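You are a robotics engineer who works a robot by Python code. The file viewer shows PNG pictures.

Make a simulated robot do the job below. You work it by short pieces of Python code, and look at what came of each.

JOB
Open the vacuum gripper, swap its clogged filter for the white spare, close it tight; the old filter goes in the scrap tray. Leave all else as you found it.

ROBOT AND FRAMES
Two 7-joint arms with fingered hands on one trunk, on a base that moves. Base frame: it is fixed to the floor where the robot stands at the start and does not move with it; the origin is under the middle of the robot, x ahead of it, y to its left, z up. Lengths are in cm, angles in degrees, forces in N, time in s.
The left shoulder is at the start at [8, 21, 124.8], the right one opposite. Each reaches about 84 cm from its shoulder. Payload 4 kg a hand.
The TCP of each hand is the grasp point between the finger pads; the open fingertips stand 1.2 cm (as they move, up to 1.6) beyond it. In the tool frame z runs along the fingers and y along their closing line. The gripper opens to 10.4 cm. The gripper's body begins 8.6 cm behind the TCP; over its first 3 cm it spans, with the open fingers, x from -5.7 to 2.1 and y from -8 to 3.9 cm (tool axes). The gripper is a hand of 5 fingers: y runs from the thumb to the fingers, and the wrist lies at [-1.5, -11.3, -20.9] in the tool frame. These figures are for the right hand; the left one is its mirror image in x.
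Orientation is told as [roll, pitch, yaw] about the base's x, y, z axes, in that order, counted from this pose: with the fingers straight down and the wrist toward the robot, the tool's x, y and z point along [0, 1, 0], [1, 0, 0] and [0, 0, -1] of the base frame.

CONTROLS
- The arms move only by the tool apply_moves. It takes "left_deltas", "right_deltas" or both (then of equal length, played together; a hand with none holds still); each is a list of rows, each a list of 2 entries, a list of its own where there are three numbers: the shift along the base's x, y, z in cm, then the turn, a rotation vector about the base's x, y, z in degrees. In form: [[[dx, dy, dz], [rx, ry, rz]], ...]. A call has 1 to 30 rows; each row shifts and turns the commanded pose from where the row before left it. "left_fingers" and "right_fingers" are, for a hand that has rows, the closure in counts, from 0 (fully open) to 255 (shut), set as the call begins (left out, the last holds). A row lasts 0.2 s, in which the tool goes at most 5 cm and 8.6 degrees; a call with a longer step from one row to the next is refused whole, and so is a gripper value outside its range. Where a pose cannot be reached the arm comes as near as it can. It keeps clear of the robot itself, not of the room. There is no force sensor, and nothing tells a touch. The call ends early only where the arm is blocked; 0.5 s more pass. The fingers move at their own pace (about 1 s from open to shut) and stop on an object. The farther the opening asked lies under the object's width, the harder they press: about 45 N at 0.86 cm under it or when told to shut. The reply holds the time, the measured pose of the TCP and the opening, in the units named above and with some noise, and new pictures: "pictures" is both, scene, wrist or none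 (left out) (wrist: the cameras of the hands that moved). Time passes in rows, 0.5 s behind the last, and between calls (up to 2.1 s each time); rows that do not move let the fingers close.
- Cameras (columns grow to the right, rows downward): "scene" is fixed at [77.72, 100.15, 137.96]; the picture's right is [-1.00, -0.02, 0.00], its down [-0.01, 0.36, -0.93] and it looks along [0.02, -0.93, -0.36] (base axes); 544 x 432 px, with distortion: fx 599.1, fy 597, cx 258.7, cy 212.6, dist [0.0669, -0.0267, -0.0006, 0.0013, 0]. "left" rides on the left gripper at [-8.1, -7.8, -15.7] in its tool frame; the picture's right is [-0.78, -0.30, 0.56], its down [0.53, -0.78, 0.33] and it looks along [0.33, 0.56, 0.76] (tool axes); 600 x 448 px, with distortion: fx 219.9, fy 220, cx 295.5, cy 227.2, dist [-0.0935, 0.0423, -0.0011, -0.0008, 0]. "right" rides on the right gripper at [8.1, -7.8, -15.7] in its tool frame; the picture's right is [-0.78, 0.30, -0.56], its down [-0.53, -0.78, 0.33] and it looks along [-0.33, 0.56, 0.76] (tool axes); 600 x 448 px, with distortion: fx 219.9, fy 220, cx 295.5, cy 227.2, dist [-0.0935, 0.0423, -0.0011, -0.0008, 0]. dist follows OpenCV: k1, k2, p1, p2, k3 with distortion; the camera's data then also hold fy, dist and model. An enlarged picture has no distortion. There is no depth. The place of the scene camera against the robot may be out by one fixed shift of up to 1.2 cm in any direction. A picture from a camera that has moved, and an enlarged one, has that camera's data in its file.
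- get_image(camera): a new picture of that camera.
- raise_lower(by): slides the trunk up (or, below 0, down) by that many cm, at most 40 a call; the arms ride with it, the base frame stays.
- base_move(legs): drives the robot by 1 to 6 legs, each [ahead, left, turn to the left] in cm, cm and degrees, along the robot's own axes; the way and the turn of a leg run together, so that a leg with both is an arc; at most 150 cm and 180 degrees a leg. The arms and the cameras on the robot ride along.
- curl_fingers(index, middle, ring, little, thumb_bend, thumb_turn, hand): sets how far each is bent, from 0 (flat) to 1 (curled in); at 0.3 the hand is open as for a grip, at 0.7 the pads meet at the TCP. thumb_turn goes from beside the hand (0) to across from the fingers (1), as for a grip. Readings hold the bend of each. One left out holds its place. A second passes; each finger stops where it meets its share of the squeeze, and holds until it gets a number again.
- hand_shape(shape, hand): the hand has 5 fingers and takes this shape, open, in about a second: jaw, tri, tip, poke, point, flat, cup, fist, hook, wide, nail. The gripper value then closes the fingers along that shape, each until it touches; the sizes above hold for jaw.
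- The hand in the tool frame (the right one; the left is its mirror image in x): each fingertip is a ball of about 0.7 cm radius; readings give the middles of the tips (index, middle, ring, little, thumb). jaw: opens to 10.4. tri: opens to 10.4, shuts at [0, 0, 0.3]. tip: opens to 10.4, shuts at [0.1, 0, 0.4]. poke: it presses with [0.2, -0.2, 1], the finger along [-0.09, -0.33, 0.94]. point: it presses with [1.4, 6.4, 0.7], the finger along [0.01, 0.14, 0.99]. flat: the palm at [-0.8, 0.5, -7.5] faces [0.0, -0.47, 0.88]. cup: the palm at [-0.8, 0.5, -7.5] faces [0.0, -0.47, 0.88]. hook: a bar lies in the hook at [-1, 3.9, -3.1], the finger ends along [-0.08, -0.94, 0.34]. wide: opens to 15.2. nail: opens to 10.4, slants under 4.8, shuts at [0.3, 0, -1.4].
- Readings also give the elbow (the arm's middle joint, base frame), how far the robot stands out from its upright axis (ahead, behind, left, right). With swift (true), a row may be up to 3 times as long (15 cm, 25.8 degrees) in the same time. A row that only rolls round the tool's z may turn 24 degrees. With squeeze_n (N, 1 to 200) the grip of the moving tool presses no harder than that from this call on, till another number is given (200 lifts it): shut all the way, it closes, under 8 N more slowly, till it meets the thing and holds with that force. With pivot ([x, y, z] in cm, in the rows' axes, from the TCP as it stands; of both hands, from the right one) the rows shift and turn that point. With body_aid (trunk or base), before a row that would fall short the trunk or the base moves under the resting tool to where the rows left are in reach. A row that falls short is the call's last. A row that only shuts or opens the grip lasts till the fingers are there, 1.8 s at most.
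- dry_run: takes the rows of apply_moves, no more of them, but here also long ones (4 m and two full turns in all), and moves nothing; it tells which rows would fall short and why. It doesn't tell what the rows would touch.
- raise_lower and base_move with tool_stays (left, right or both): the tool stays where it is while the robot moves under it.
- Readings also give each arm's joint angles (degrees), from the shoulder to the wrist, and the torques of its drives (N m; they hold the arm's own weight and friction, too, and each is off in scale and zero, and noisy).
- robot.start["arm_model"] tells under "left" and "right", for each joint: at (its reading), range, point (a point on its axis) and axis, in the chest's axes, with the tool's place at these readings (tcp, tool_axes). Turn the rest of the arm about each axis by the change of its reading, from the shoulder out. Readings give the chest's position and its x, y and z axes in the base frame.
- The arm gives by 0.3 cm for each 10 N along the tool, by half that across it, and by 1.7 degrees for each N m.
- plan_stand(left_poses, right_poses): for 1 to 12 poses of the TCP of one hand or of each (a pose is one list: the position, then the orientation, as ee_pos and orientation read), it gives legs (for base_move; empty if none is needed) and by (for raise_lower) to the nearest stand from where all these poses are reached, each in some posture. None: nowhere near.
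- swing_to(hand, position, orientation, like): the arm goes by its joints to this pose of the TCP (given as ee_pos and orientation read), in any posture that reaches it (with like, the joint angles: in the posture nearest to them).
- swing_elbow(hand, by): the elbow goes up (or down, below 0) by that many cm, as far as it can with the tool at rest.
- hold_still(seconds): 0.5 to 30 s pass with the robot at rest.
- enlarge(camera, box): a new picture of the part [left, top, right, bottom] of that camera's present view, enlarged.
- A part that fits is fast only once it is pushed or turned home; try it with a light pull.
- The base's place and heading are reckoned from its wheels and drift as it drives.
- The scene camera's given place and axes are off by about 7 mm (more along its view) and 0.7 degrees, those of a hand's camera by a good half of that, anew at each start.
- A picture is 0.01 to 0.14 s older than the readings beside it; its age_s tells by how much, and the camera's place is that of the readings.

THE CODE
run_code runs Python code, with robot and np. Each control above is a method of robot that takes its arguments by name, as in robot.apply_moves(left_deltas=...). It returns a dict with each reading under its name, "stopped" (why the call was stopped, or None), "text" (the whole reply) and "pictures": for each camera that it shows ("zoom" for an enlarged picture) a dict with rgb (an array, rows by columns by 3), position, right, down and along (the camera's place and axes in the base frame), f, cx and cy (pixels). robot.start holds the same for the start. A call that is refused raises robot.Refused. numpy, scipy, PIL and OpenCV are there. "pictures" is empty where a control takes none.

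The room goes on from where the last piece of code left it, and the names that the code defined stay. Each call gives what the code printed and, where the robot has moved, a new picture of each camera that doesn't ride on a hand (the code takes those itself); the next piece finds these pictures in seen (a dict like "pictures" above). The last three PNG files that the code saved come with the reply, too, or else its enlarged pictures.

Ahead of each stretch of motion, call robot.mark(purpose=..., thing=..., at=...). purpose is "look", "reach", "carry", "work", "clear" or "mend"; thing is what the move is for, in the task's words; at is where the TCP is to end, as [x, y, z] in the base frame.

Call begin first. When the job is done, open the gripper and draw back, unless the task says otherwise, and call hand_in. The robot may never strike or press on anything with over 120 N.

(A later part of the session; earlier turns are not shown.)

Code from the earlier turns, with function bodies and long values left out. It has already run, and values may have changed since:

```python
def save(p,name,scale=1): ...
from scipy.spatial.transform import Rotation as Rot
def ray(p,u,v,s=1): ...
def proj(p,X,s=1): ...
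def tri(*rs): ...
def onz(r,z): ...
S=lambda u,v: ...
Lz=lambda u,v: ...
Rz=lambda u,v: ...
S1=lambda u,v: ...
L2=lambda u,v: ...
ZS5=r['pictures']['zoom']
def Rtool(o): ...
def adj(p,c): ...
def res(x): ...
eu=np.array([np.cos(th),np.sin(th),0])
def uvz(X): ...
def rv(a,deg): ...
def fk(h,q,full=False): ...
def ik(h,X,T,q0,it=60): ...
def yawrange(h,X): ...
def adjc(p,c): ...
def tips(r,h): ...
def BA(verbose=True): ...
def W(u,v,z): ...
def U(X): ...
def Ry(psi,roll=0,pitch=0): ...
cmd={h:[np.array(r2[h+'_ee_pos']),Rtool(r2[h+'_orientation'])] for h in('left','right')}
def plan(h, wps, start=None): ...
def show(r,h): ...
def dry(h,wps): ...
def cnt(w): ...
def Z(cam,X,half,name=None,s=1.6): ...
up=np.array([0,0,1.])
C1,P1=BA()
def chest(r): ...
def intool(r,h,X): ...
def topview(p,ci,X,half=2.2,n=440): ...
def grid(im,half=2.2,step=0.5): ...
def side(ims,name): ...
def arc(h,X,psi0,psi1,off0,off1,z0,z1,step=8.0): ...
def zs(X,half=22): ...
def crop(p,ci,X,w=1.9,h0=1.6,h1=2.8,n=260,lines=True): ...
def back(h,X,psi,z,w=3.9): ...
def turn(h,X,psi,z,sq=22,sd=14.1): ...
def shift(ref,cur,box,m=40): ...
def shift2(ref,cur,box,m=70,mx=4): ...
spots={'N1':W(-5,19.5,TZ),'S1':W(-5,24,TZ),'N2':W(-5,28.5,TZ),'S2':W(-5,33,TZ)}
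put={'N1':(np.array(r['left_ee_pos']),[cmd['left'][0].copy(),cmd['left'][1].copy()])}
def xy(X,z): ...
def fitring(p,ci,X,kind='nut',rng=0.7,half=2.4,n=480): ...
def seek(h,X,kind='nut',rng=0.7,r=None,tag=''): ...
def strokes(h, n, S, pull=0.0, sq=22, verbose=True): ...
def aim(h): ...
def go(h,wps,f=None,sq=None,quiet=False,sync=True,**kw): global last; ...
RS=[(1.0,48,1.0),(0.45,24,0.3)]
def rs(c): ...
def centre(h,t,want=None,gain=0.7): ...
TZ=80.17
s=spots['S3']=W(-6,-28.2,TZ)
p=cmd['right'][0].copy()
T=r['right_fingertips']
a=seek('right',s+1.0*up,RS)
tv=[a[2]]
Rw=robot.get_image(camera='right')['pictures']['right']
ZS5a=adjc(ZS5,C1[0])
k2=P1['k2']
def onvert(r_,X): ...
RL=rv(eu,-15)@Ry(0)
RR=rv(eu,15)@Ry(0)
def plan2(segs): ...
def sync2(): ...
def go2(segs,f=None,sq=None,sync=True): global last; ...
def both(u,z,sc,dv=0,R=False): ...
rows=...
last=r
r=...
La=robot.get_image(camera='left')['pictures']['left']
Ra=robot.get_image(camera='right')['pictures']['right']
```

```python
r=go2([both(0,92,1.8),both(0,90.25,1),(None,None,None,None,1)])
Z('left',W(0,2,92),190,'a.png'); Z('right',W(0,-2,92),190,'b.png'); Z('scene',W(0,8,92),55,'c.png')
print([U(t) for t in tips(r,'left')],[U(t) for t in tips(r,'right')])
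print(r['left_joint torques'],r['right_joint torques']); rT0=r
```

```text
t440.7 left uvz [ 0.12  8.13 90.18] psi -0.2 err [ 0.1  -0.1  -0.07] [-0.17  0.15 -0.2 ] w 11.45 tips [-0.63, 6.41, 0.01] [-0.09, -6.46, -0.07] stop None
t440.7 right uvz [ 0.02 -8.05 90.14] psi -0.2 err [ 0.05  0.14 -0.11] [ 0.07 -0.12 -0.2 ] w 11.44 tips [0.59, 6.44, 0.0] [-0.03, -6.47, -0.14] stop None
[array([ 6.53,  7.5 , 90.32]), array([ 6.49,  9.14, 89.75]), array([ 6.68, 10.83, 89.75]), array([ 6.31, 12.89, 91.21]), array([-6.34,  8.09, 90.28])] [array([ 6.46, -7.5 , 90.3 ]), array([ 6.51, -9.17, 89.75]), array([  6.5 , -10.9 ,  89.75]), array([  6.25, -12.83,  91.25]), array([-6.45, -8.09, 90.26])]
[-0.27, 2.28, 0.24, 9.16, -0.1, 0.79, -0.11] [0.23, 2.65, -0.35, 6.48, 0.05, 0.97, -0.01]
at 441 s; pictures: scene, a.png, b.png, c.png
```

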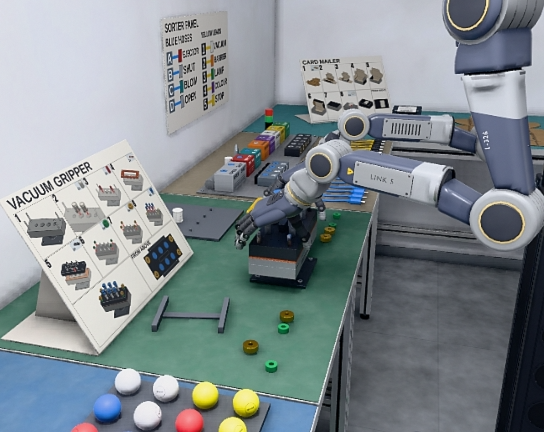

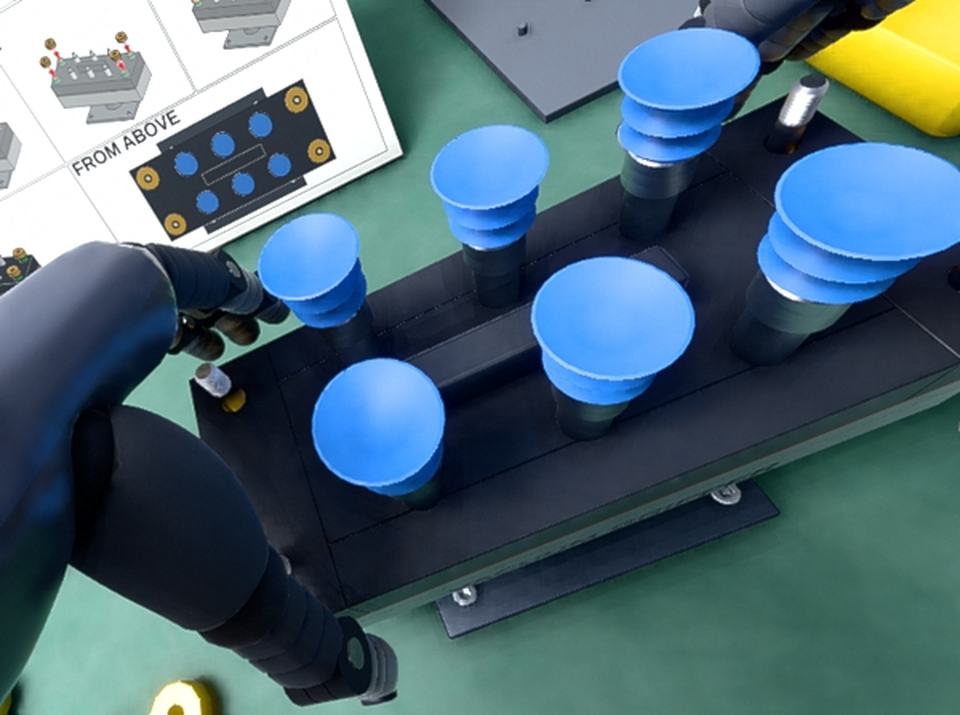

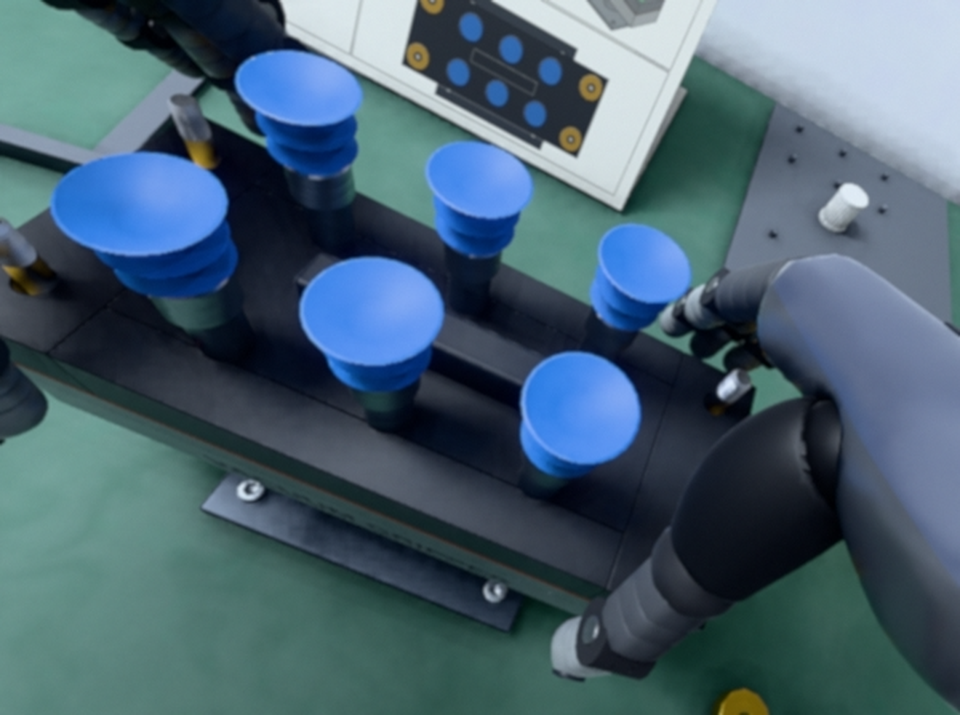

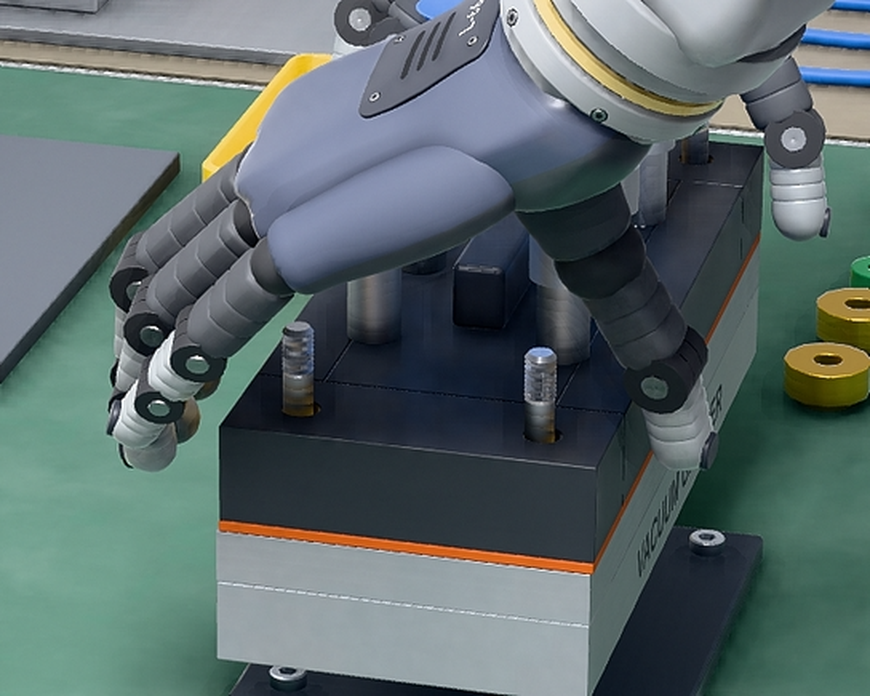

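```python
r=go2([(None,None,None,None,1)],f=255,sq=30)
print([U(t) for t in tips(r,'left')],[U(t) for t in tips(r,'right')]); print(r['left_joint torques'],r['right_joint torques'])
Z('scene',W(0,8,92),55,'a.png')
robot.mark(purpose='carry',thing='cover',at=list(W(13.5,8.2,82.1)))
pl,pr=cmd['left'][0].copy(),cmd['right'][0].copy()
r=go2([(pl+1.2*up,None,pr+1.2*up,None,0.3)],sync=False)
print([U(t) for t in tips(r,'left')],[U(t) for t in tips(r,'right')]); print(r['left_joint torques'],r['right_joint torques'])
Z('scene',W(0,8,92),55,'b.png'); Z('left',W(0,2,92),190,'c.png');
```

```text
resync right [-0.03  0.06 -0.03]
t442.0 left uvz [ 0.24  8.14 90.26] psi -0.2 err [ 0.21 -0.12  0.01] [-0.17  0.15 -0.2 ] w 9.71 tips [-0.57, 5.15, 0.36] [-0.04, -6.16, 0.13] stop None
t442.0 right uvz [ 0.   -8.28 90.2 ] psi -0.2 err [ 0.01 -0.14 -0.02] [ 0.1  -0.03 -0.2 ] w 9.59 tips [0.67, 5.46, 0.47] [0.02, -5.69, 0.23] stop None
[array([ 5.38,  7.48, 90.05]), array([ 5.31,  9.02, 89.55]), array([ 5.27, 10.68, 89.64]), array([ 6.24, 12.82, 91.1 ]), array([-5.93,  8.09, 90.16])] [array([ 5.46, -7.53, 89.92]), array([ 5.31, -9.24, 89.54]), array([  5.28, -11.  ,  89.44]), array([  5.89, -12.98,  91.  ]), array([-5.69, -8.18, 89.98])]
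[-0.36, 2.18, 0.22, 8.82, 0.31, 0.47, -0.16] [0.53, 2.11, 0.07, 5.34, 0.0, 1.03, -0.09]
t443.3 left uvz [ 0.07  8.09 91.3 ] psi -0.1 err [ 0.04 -0.13 -0.15] [-0.02  0.32 -0.1 ] w 8.91 tips [-0.63, 5.0, 0.32] [-0.05, -5.74, 0.23] stop None
t443.3 right uvz [ 0.04 -8.12 91.45] psi -0.2 err [0.09 0.01 0.03] [ 0.07 -0.12 -0.2 ] w 9.5 tips [0.67, 5.46, 0.47] [0.0, -5.45, 0.29] stop None
[array([ 5.07,  7.39, 91.13]), array([ 5.06,  9.03, 90.61]), array([ 5.13, 10.8 , 90.46]), array([ 5.66, 12.75, 91.87]), array([-5.67,  7.99, 91.12])] [array([ 5.51, -7.37, 91.18]), array([ 5.35, -9.08, 90.8 ]), array([  5.32, -10.83,  90.7 ]), array([  5.71, -12.83,  92.16]), array([-5.41, -8.02, 91.16])]
[-0.12, 3.92, 0.17, 11.05, 0.05, 1.0, -0.06] [0.61, 3.42, -0.21, 6.81, 0.23, 1.38, 0.0]
at 443 s; pictures: scene, a.png, b.png, c.png
```

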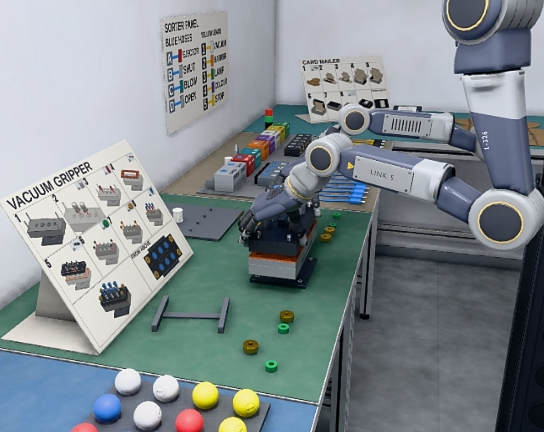

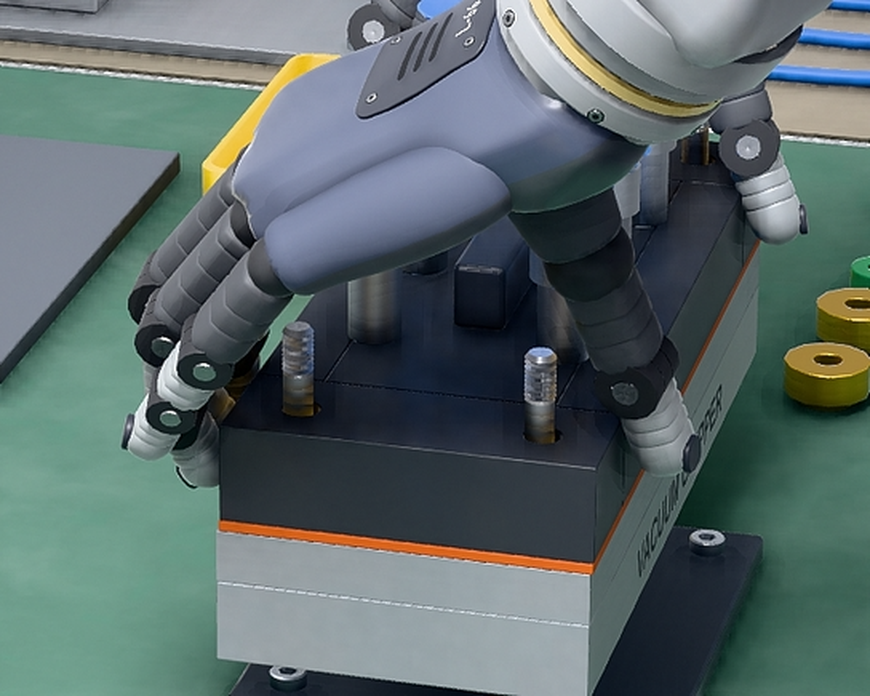

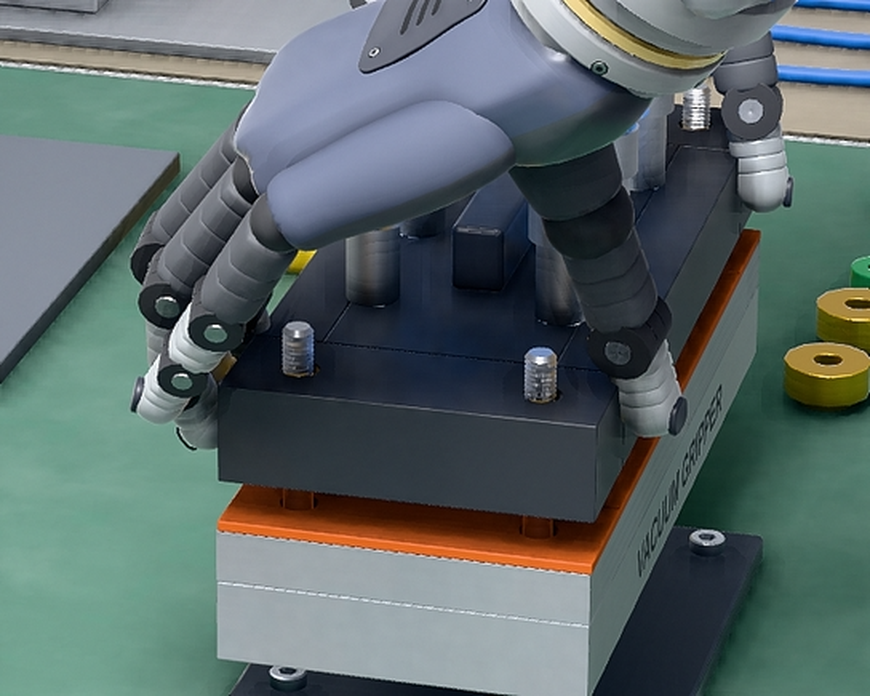

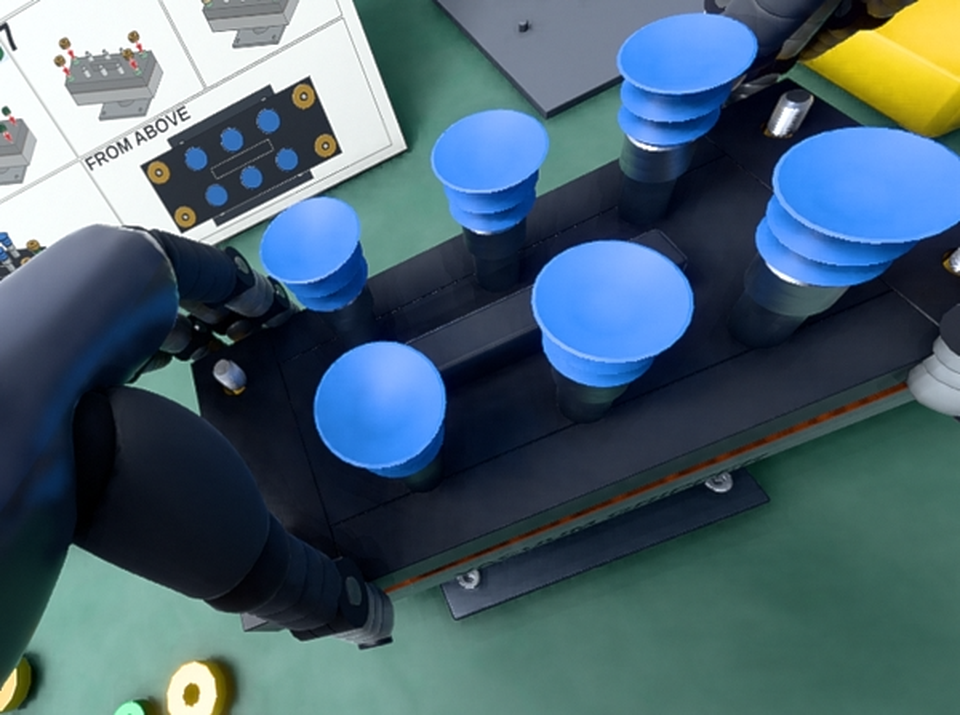

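```python
r=go2([(pl+4.8*up,None,pr+4.8*up,None,0.6),(pl+6.3*up,None,pr+6.3*up,None,0.5)],sync=False); rUp=r
print([U(t) for t in tips(r,'left')],[U(t) for t in tips(r,'right')]); print(r['left_joint torques'],r['right_joint torques'])
ZSu=Z('scene',W(0,8,93),55,'a.png'); ZLu=Z('left',W(0,2,94),190,'b.png'); ZRu=Z('right',W(0,-2,94),190,'c.png');
```

```text
t445.5 left uvz [ 0.07  8.11 96.59] psi 0.0 err [ 0.04 -0.11  0.04] [-0.05  0.22  0.  ] w 8.86 tips [-0.63, 5.0, 0.32] [-0.05, -5.74, 0.23] stop None
t445.5 right uvz [ 0.03 -8.09 96.55] psi -0.2 err [0.08 0.04 0.03] [ 0.05 -0.22 -0.2 ] w 9.55 tips [0.6, 5.42, 0.43] [0.04, -5.57, 0.27] stop None
[array([ 5.07,  7.42, 96.43]), array([ 5.06,  9.06, 95.91]), array([ 5.06, 10.63, 95.92]), array([ 5.84, 12.8 , 97.4 ]), array([-5.67,  8.  , 96.4 ])] [array([ 5.45, -7.42, 96.31]), array([ 5.15, -9.12, 95.9 ]), array([  5.28, -10.76,  95.85]), array([  5.8 , -12.81,  97.35]), array([-5.54, -7.96, 96.28])]
[0.55, 3.79, 1.23, 10.05, -0.3, 0.89, -0.18] [1.1, 4.11, 0.48, 6.39, -0.32, 1.13, -0.07]
at 446 s; pictures: scene, a.png, b.png, c.png
```

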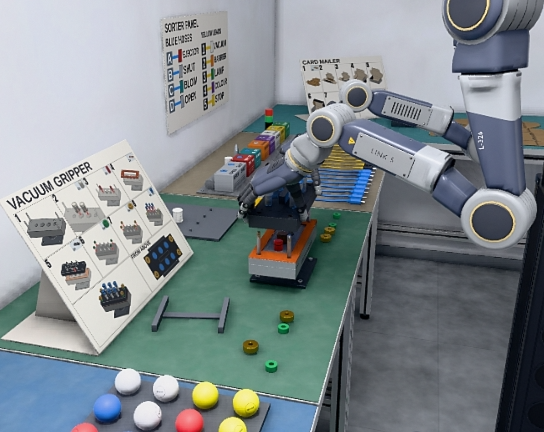

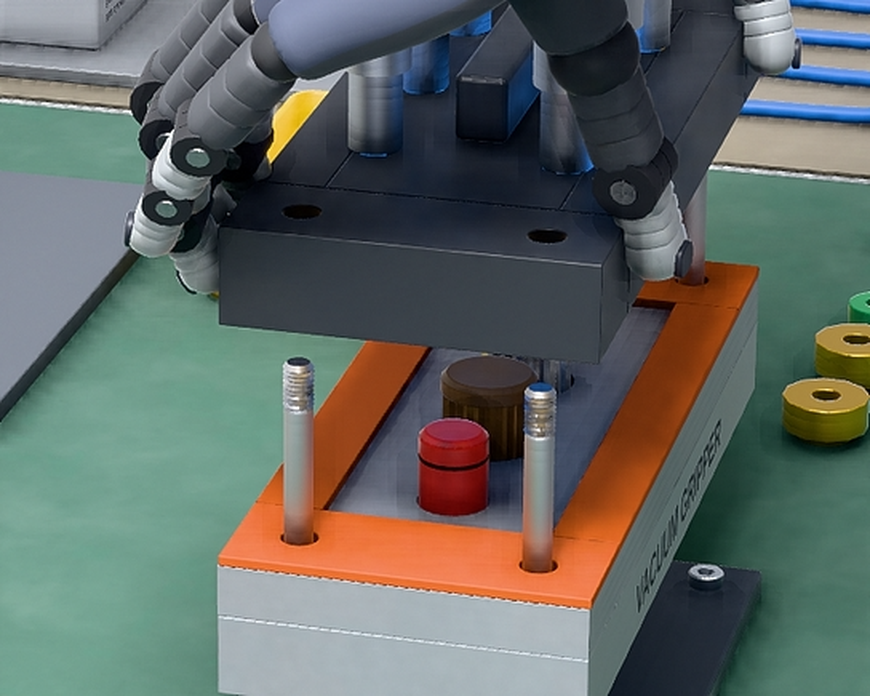

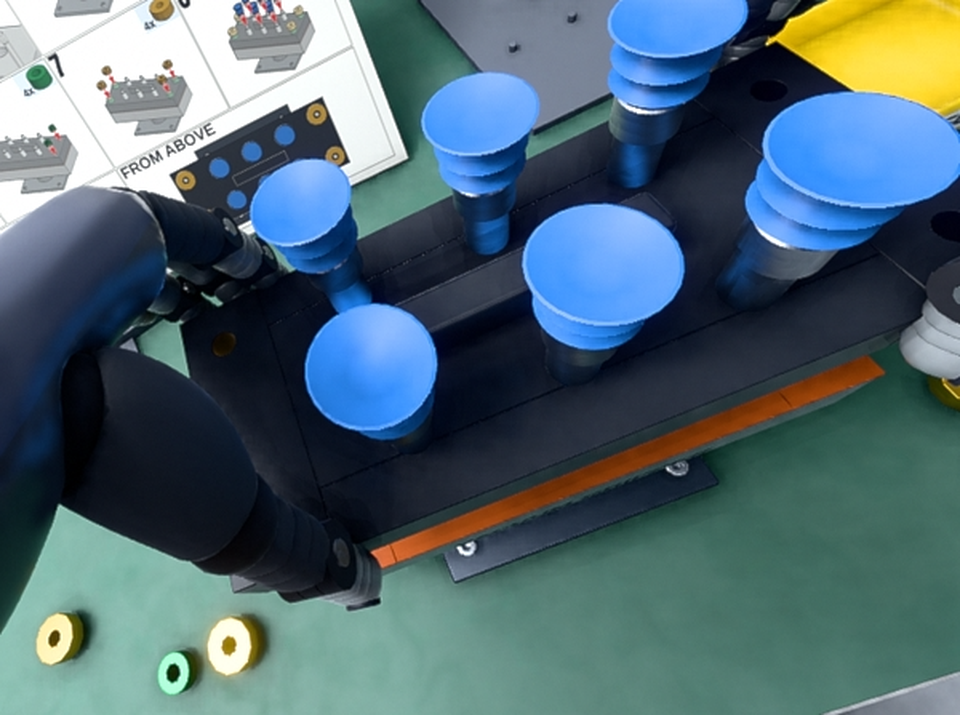

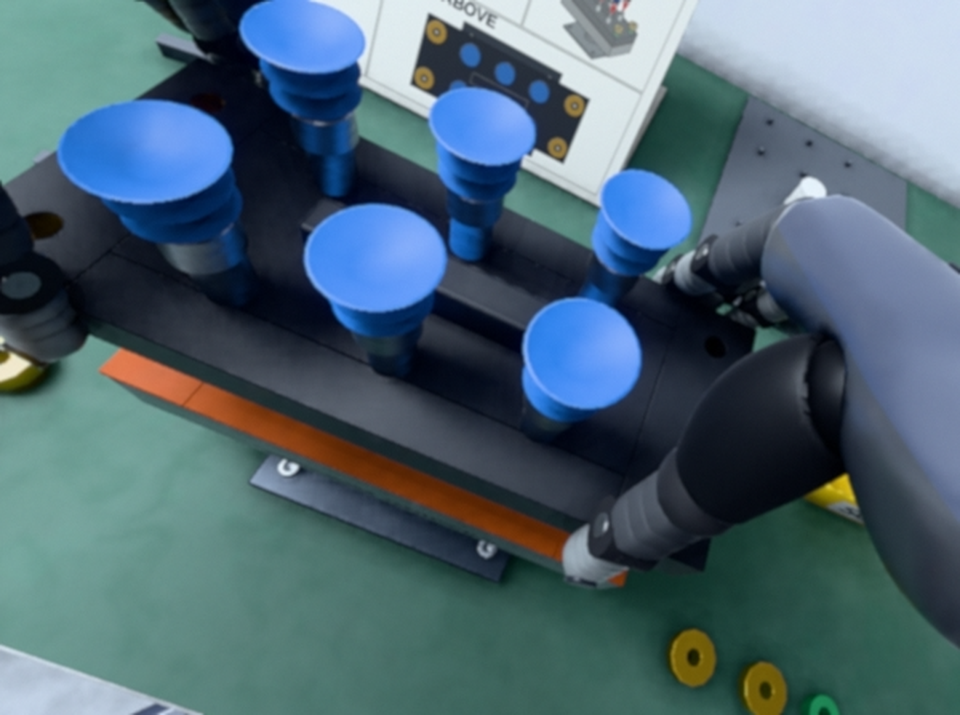

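```python
dU=13.6*eu
r=go2([(pl+6.4*up+1.5*eu,None,pr+6.4*up+1.5*eu,None,0.8),(pl+6.4*up+12*eu,None,pr+6.4*up+12*eu,None,2.1),(pl+5*up+dU,None,pr+5*up+dU,None,1.2),(pl-2*up+dU,None,pr-2*up+dU,None,1.8),(pl-4.5*up+dU,None,pr-4.5*up+dU,None,1.25)],sync=False)
Z('scene',W(9,8,91),75,'a.png'); La=robot.get_image(camera='left')['pictures']['left']; save(La,'b.png',1.6)
print([U(t) for t in tips(r,'left')],[U(t) for t in tips(r,'right')])
```

```text
t448.9 left uvz [13.67  8.12 85.85] psi 0.1 err [ 0.05 -0.09  0.1 ] [-0.22  0.36  0.1 ] w 8.94 tips [-0.62, 4.9, 0.42] [-0.05, -5.74, 0.23] stop None
t448.9 right uvz [13.58 -8.16 85.68] psi -0.1 err [ 0.02 -0.02 -0.04] [-0.02 -0.1  -0.1 ] w 9.44 tips [0.6, 5.34, 0.43] [-0.01, -5.56, 0.27] stop None
[array([18.57,  7.42, 85.58]), array([18.66,  9.08, 85.16]), array([18.65, 10.65, 85.17]), array([19.44, 12.82, 86.63]), array([ 7.93,  8.  , 85.67])] [array([18.92, -7.48, 85.43]), array([18.71, -9.18, 85.02]), array([ 18.84, -10.83,  84.98]), array([ 19.36, -12.87,  86.48]), array([ 8.02, -8.09, 85.41])]
at 449 s; pictures: scene, a.png, b.png
```

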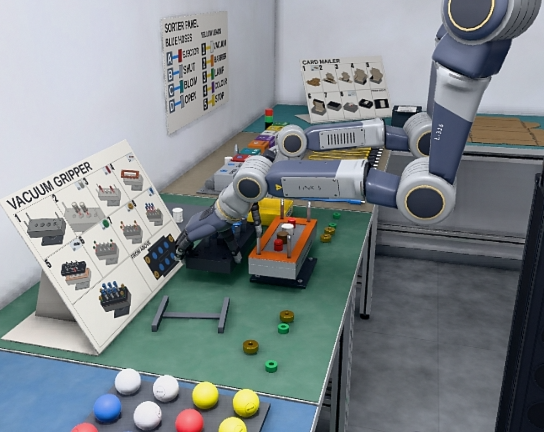

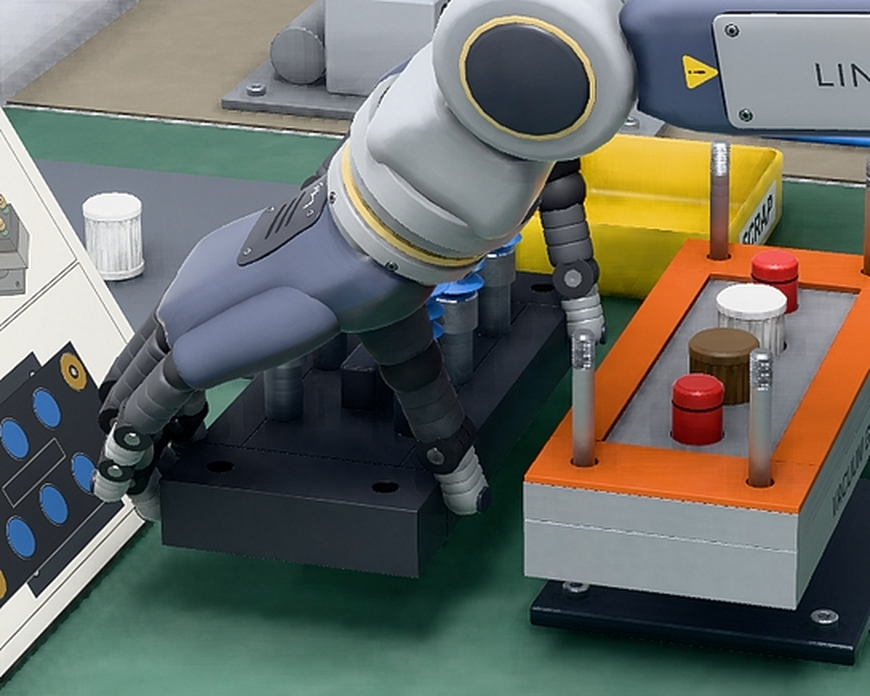

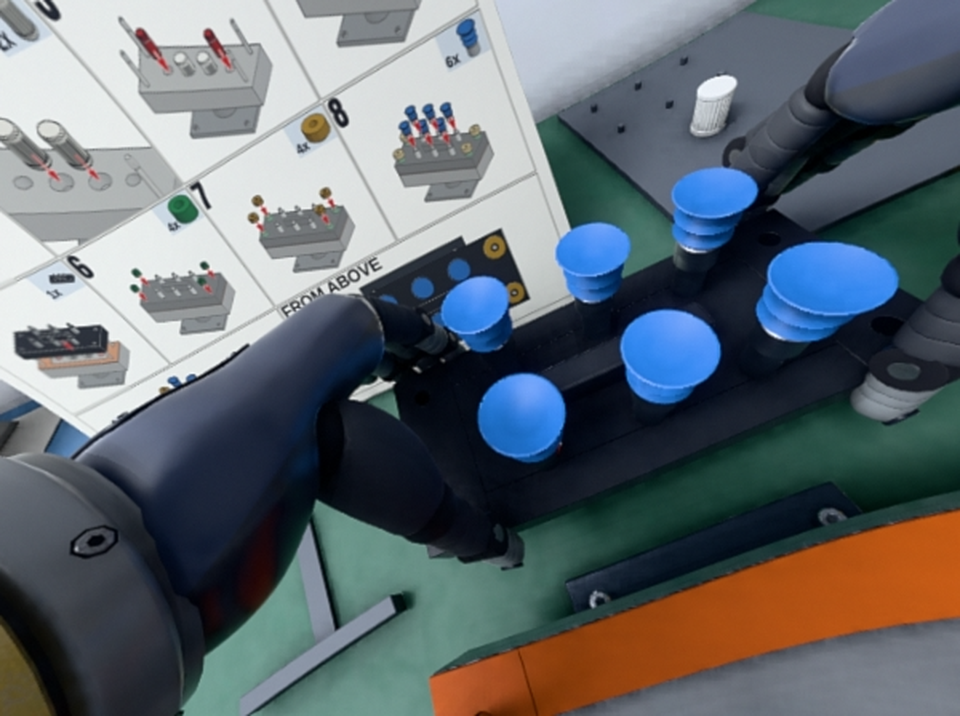

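```python
r=go2([(pl-7.2*up+dU,None,pr-7.2*up+dU,None,0.9),(pl-8.35*up+dU,None,pr-8.35*up+dU,None,0.3)],sync=False)
za=Z('scene',W(12,10,84),45,'a.png'); coverpose={h:np.array(r[h+'_ee_pos']) for h in cmd}; print(r['left_joint torques'],r['right_joint torques'])
```

```text
t450.6 left uvz [13.62  8.25 82.07] psi 0.0 err [0.03 0.05 0.17] [-0.22  0.37  0.  ] w 8.91 tips [-0.62, 4.9, 0.42] [-0.05, -5.74, 0.23] stop None
t450.6 right uvz [13.52 -8.05 82.02] psi 0.1 err [-0.01  0.1   0.15] [0.12 0.07 0.1 ] w 9.44 tips [0.6, 5.34, 0.43] [-0.01, -5.56, 0.27] stop None
[0.88, 8.41, -0.29, 8.15, -0.26, 0.49, -0.28] [1.67, 8.64, 1.56, 5.0, -0.4, 1.0, -0.05]
at 451 s; pictures: scene, a.png
```

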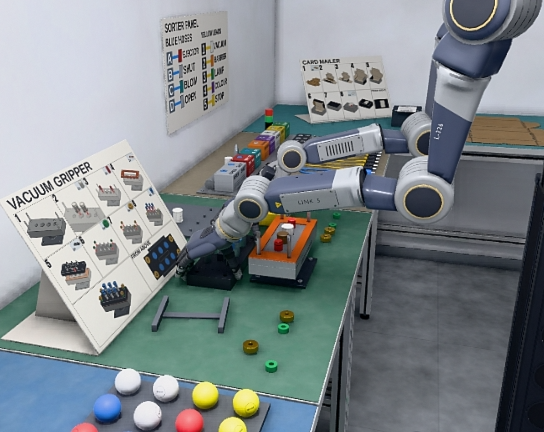

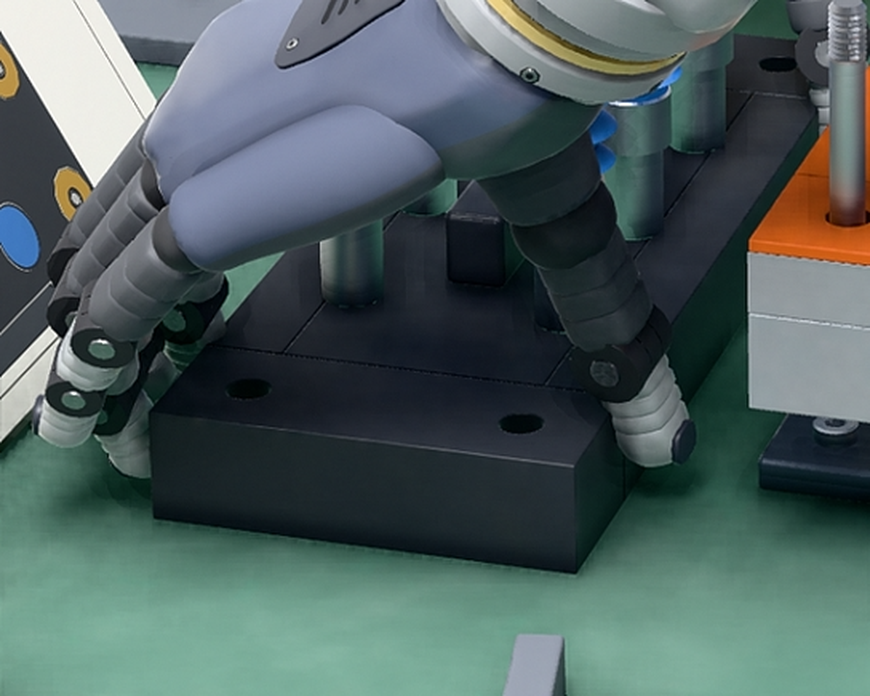

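```python
robot.mark(purpose='clear',thing='cover',at=list(W(13.6,20,93)))
r=go2([(None,None,None,None,1)],f=70)
za=Z('scene',W(12,10,84),45,'a.png')
pl,pr=cmd['left'][0].copy(),cmd['right'][0].copy()
r=go2([(pl+3*up,None,pr+3*up,None,1.5),(W(13.6,11,90),None,W(13.6,-10,92),None,3),(W(13.6,17,92.5),None,W(10,-10,98),rv(eu,6)@Ry(0),3.5),(W(13.6,21,93),None,W(4,-7,98.5),Ry(0),3.5)])
ZSf=Z('scene',W(0,0,89.5),34,'b.png'); ZRf=Z('right',W(0,0,89.5),130,'c.png')
```

```text
t452.2 left uvz [13.67  8.36 81.73] psi -0.1 err [ 0.11  0.14 -0.17] [ 0.  -0.  -0.1] w 11.17 tips [-0.55, 6.19, 0.14] [0.02, -6.31, 0.07] stop None
t452.2 right uvz [13.61 -8.22 81.81] psi -0.3 err [ 0.04 -0.08 -0.06] [-0.1   0.03 -0.3 ] w 10.92 tips [0.58, 6.17, 0.07] [0.0, -6.35, -0.01] stop None
t455.0 left uvz [13.52 20.93 93.08] psi -0.1 err [-0.09 -0.05  0.08] [ 0.  -0.  -0.1] w 11.17 tips [-0.55, 6.19, 0.14] [0.02, -6.31, 0.07] stop None
t455.0 right uvz [ 4.01 -6.89 98.64] psi -0.3 err [0.04 0.1  0.14] [-0.39 -0.31 -0.3 ] w 10.91 tips [0.58, 6.17, 0.07] [0.0, -6.35, -0.01] stop None
at 455 s; pictures: scene, a.png, b.png, c.png
```

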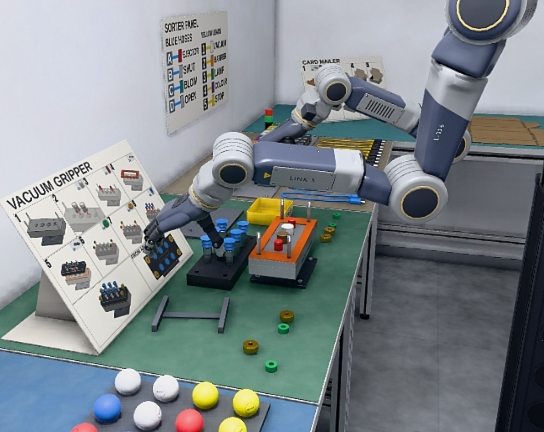

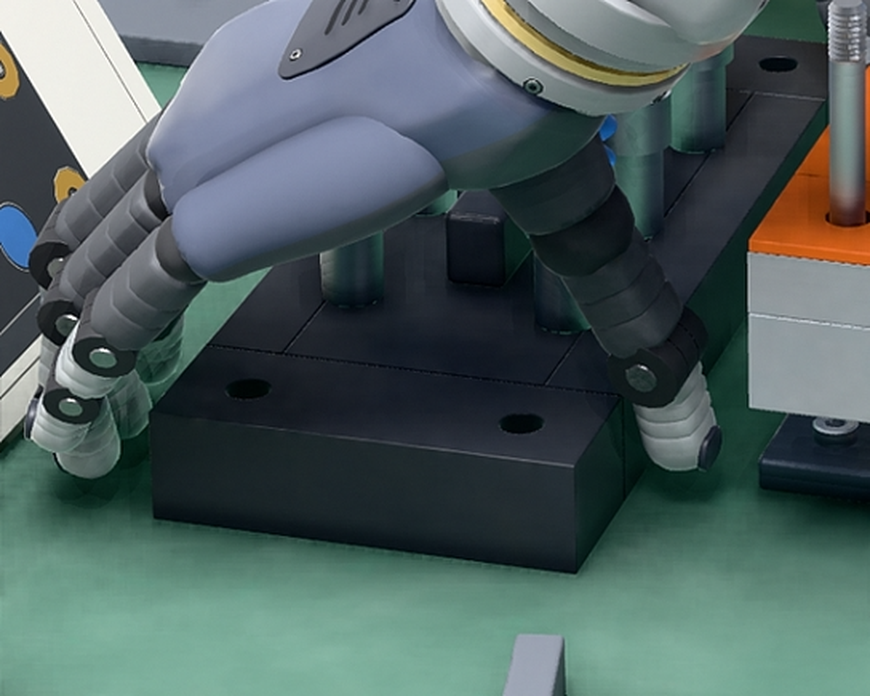

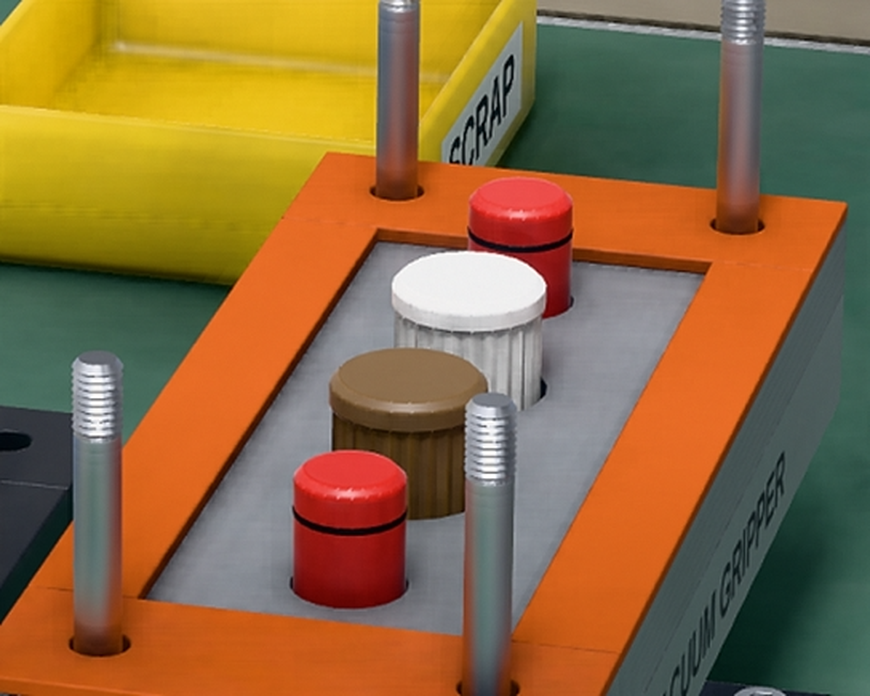

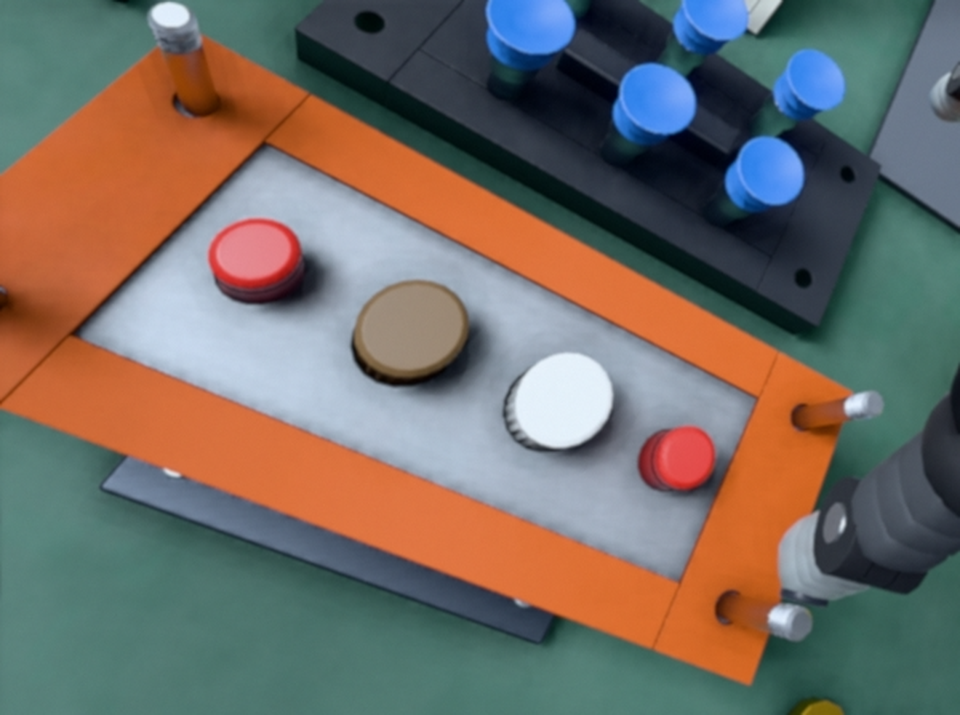

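```python
Sf=adjc(ZSf,C1[0]); Rf=adjc(ZRf,C1[2]); F={}
for n,a_,b_ in[('brown',(408,377),(411,330)),('white',(469,282),(565,400)),('ejL',(350,470),(255,253)),('ejR',(521,197),(685,457)),('st2',(97,357),(171,14)),('st1',(491,399),None)]:
    if b_: X,e=tri(ray(Sf,*a_,1.6),ray(Rf,*b_,1.6)); F[n]=X; print(n,U(X),e)
print('dia',157/1.6/Sf['f']*np.dot(F['brown']-Sf['position'],Sf['along']))
print('body top', onvert(ray(Sf,350,584,1.6),F['ejL']),'spare',U(P1['spare']))
zsp=Z('scene',P1['spare']-1.5*up,14,'a.png'); zr=Z('right',P1['spare']-1.5*up,30,'b.png')
dry('right',[(W(0,2,96),Ry(0),20),(W(11,-30,90),Ry(0),20),(W(33.1,-19.4,90),Ry(0),20),(W(33.1,-19.4,83.7),None,20)])
```

```text
brown [-0.15  2.05 89.97] [0.19 0.19]
white [-0.11 -2.37 89.92] [0.17 0.17]
ejL [-0.12  6.04 90.  ] [0.14 0.14]
ejR [-0.12 -6.31 89.97] [0.19 0.19]
st2 [ 3.03  9.89 93.13] [0.08 0.08]
dia 2.567534505645722
body top 88.04459112572943 spare [ 33.28 -19.3   84.06]
6 right hand would fall short: row 6 (row 6: joint 4 at its end (1 is at the shoulder); short by 6.4 cm and 0.0 degrees; the last pose is in reach with the trunk moved by -10.0 cm; with body_aid the robot looks for a place from which the rows are in reach)
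right fingertips at the last pose, as now bent (base frame): [[107.8, -47.2, 83.6], [107.4, -48.9, 83.5], [107.1, -50.4, 83.8], [106.0, -51.7, 85.6], [95.6, -44.7, 83.7]]
at 455 s; pictures: scene, a.png, b.png
```

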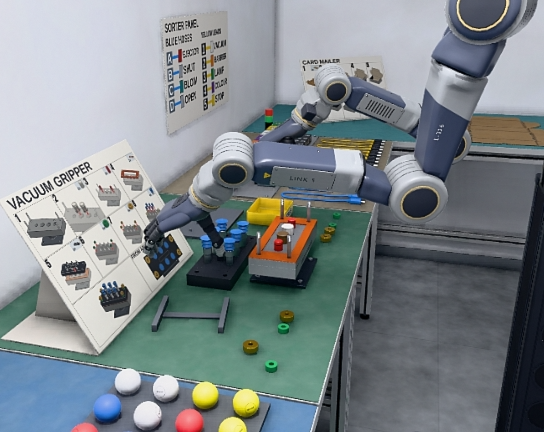

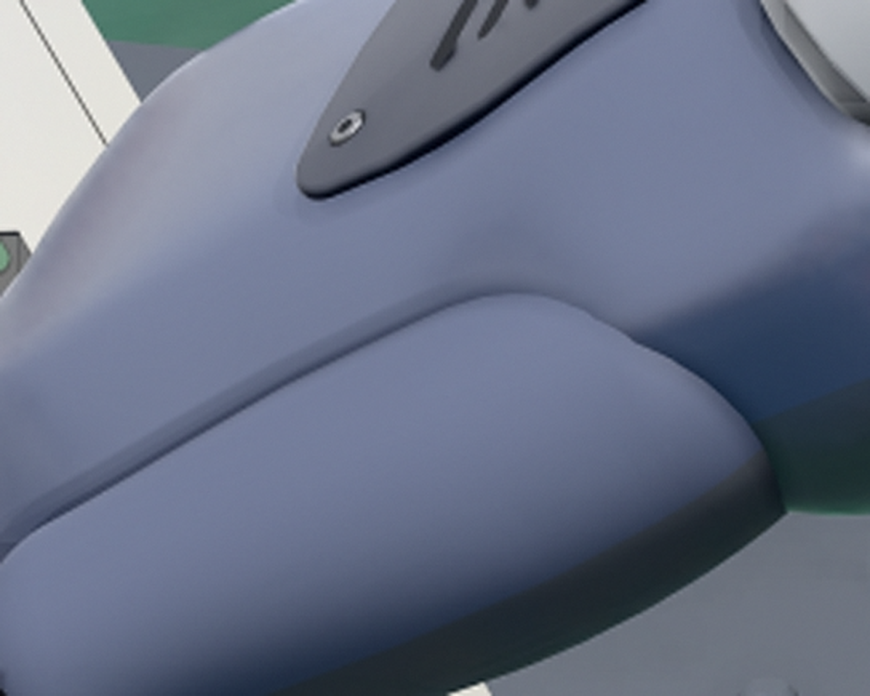

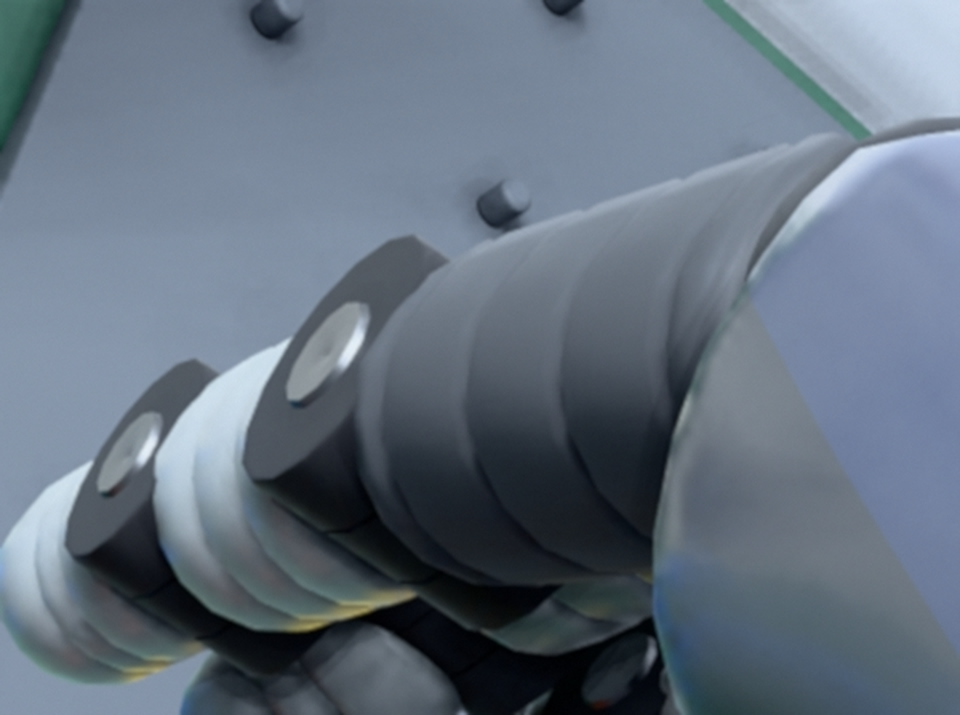

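```python
FB=W(-0.05,2.15,89.95); RF=[(1.28,60,1.0)]
robot.mark(purpose='reach',thing='clogged filter',at=list(xy(FB,89.75)))
r=robot.hand_shape(shape='tri',hand='right'); last=r; cmd['right'][1]=Rtool(r['right_orientation'])
r=go('right',[(W(0.5,1,96),Ry(0),3.2),(xy(FB,93.2),None,2),(None,None)],f=cnt(3.9))
a=seek('right',FB,RF); tv=[a[2]]; assert np.hypot(*a[3][:2])<0.7
p=xy(cmd['right'][0]+centre('right',a[3],gain=0.7),89.78)
r=go('right',[(p+1.3*up,None,2.2),(p,None,0.7),(None,None)])
a=seek('right',FB,RF); tv.append(a[2]); side(tv,'a.png'); Z('scene',FB,30,'b.png'); Z('right',FB,75,'c.png');
```

```text
resync [ 0.02 -0.01  0.13]
t458.5 right uvz [-0.02  1.95 93.18] psi 0.2 err [-0.02 -0.2  -0.02] [0.2  0.36 0.2 ] w 3.78 tips [0.93, 2.64, 0.36] [0.08, -2.69, 0.3] stop None
   seen uvz [-0.07  1.94 89.95] phase 0 score 0.83 in tool [-0.02 -0.02  3.23]
   resync [-0.04 -0.01 -0.17]
t459.5 right uvz [-0.06  2.2  89.79] psi 0.2 err [0.02 0.04 0.01] [0.2  0.36 0.2 ] w 3.88 tips [0.93, 2.64, 0.36] [-0.05, -2.74, 0.27] stop None
   seen uvz [-0.16  2.02 89.95] phase 0 score 0.75 in tool [-0.18 -0.1  -0.16]
at 460 s; pictures: scene, a.png, b.png, c.png
```

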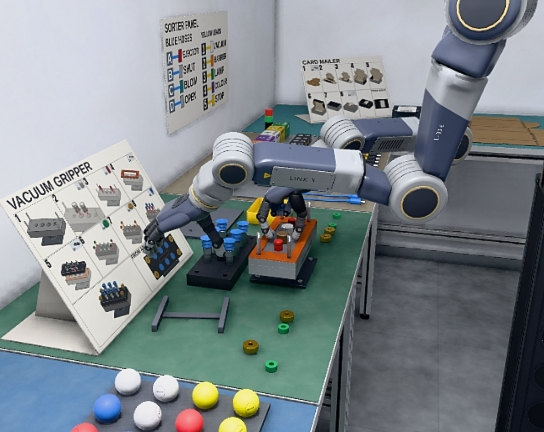

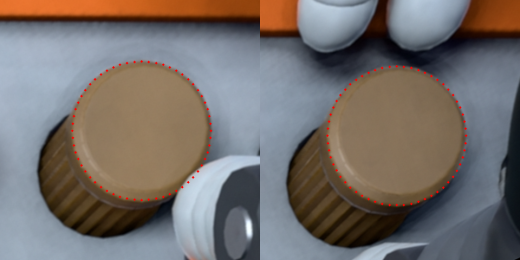

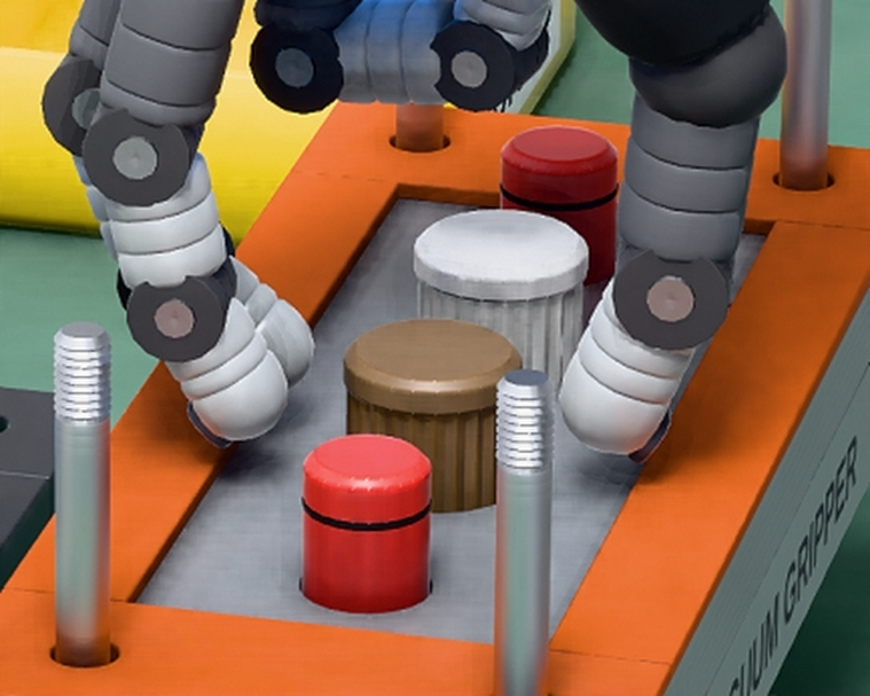

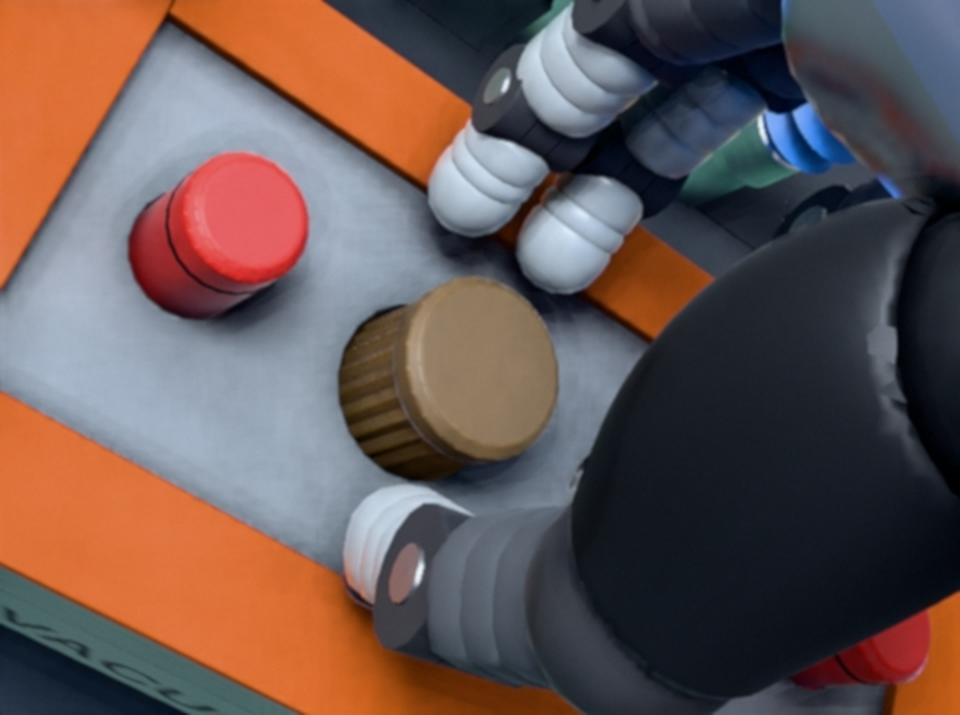

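```python
p=xy(cmd['right'][0]+centre('right',a[3],gain=0.7),89.66)
r=go('right',[(p,None),(None,None),(None,None),(None,None)],f=255,sq=14); print(r['right_joint torques']); gripF=np.array(r['right_ee_pos'])
robot.mark(purpose='carry',thing='clogged filter',at=list(W(11.3,-30.3,83.4)))
r=go('right',[(p+1.0*up,None,0.25)],sync=False); print(r['right_joint torques'])
Z('scene',FB,30,'b.png'); Z('right',FB+up,75,'c.png');
```

```text
t460.8 right uvz [-0.02  2.19 89.67] psi 0.2 err [0.14 0.11 0.01] [0.2  0.36 0.2 ] w 1.99 tips [0.9, 1.6, 0.37] [0.12, -1.76, 0.31] stop None
[0.52, 4.66, 0.18, 5.66, -0.48, 0.61, -0.08]
t461.9 right uvz [-0.06  2.05 90.6 ] psi 0.2 err [ 0.07 -0.02 -0.06] [0.2  0.36 0.2 ] w 1.84 tips [0.87, 1.65, 0.34] [0.12, -1.76, 0.31] stop None
[-0.1, 5.48, 0.1, 5.66, -0.32, 0.42, -0.08]
at 462 s; pictures: scene, b.png, c.png
```

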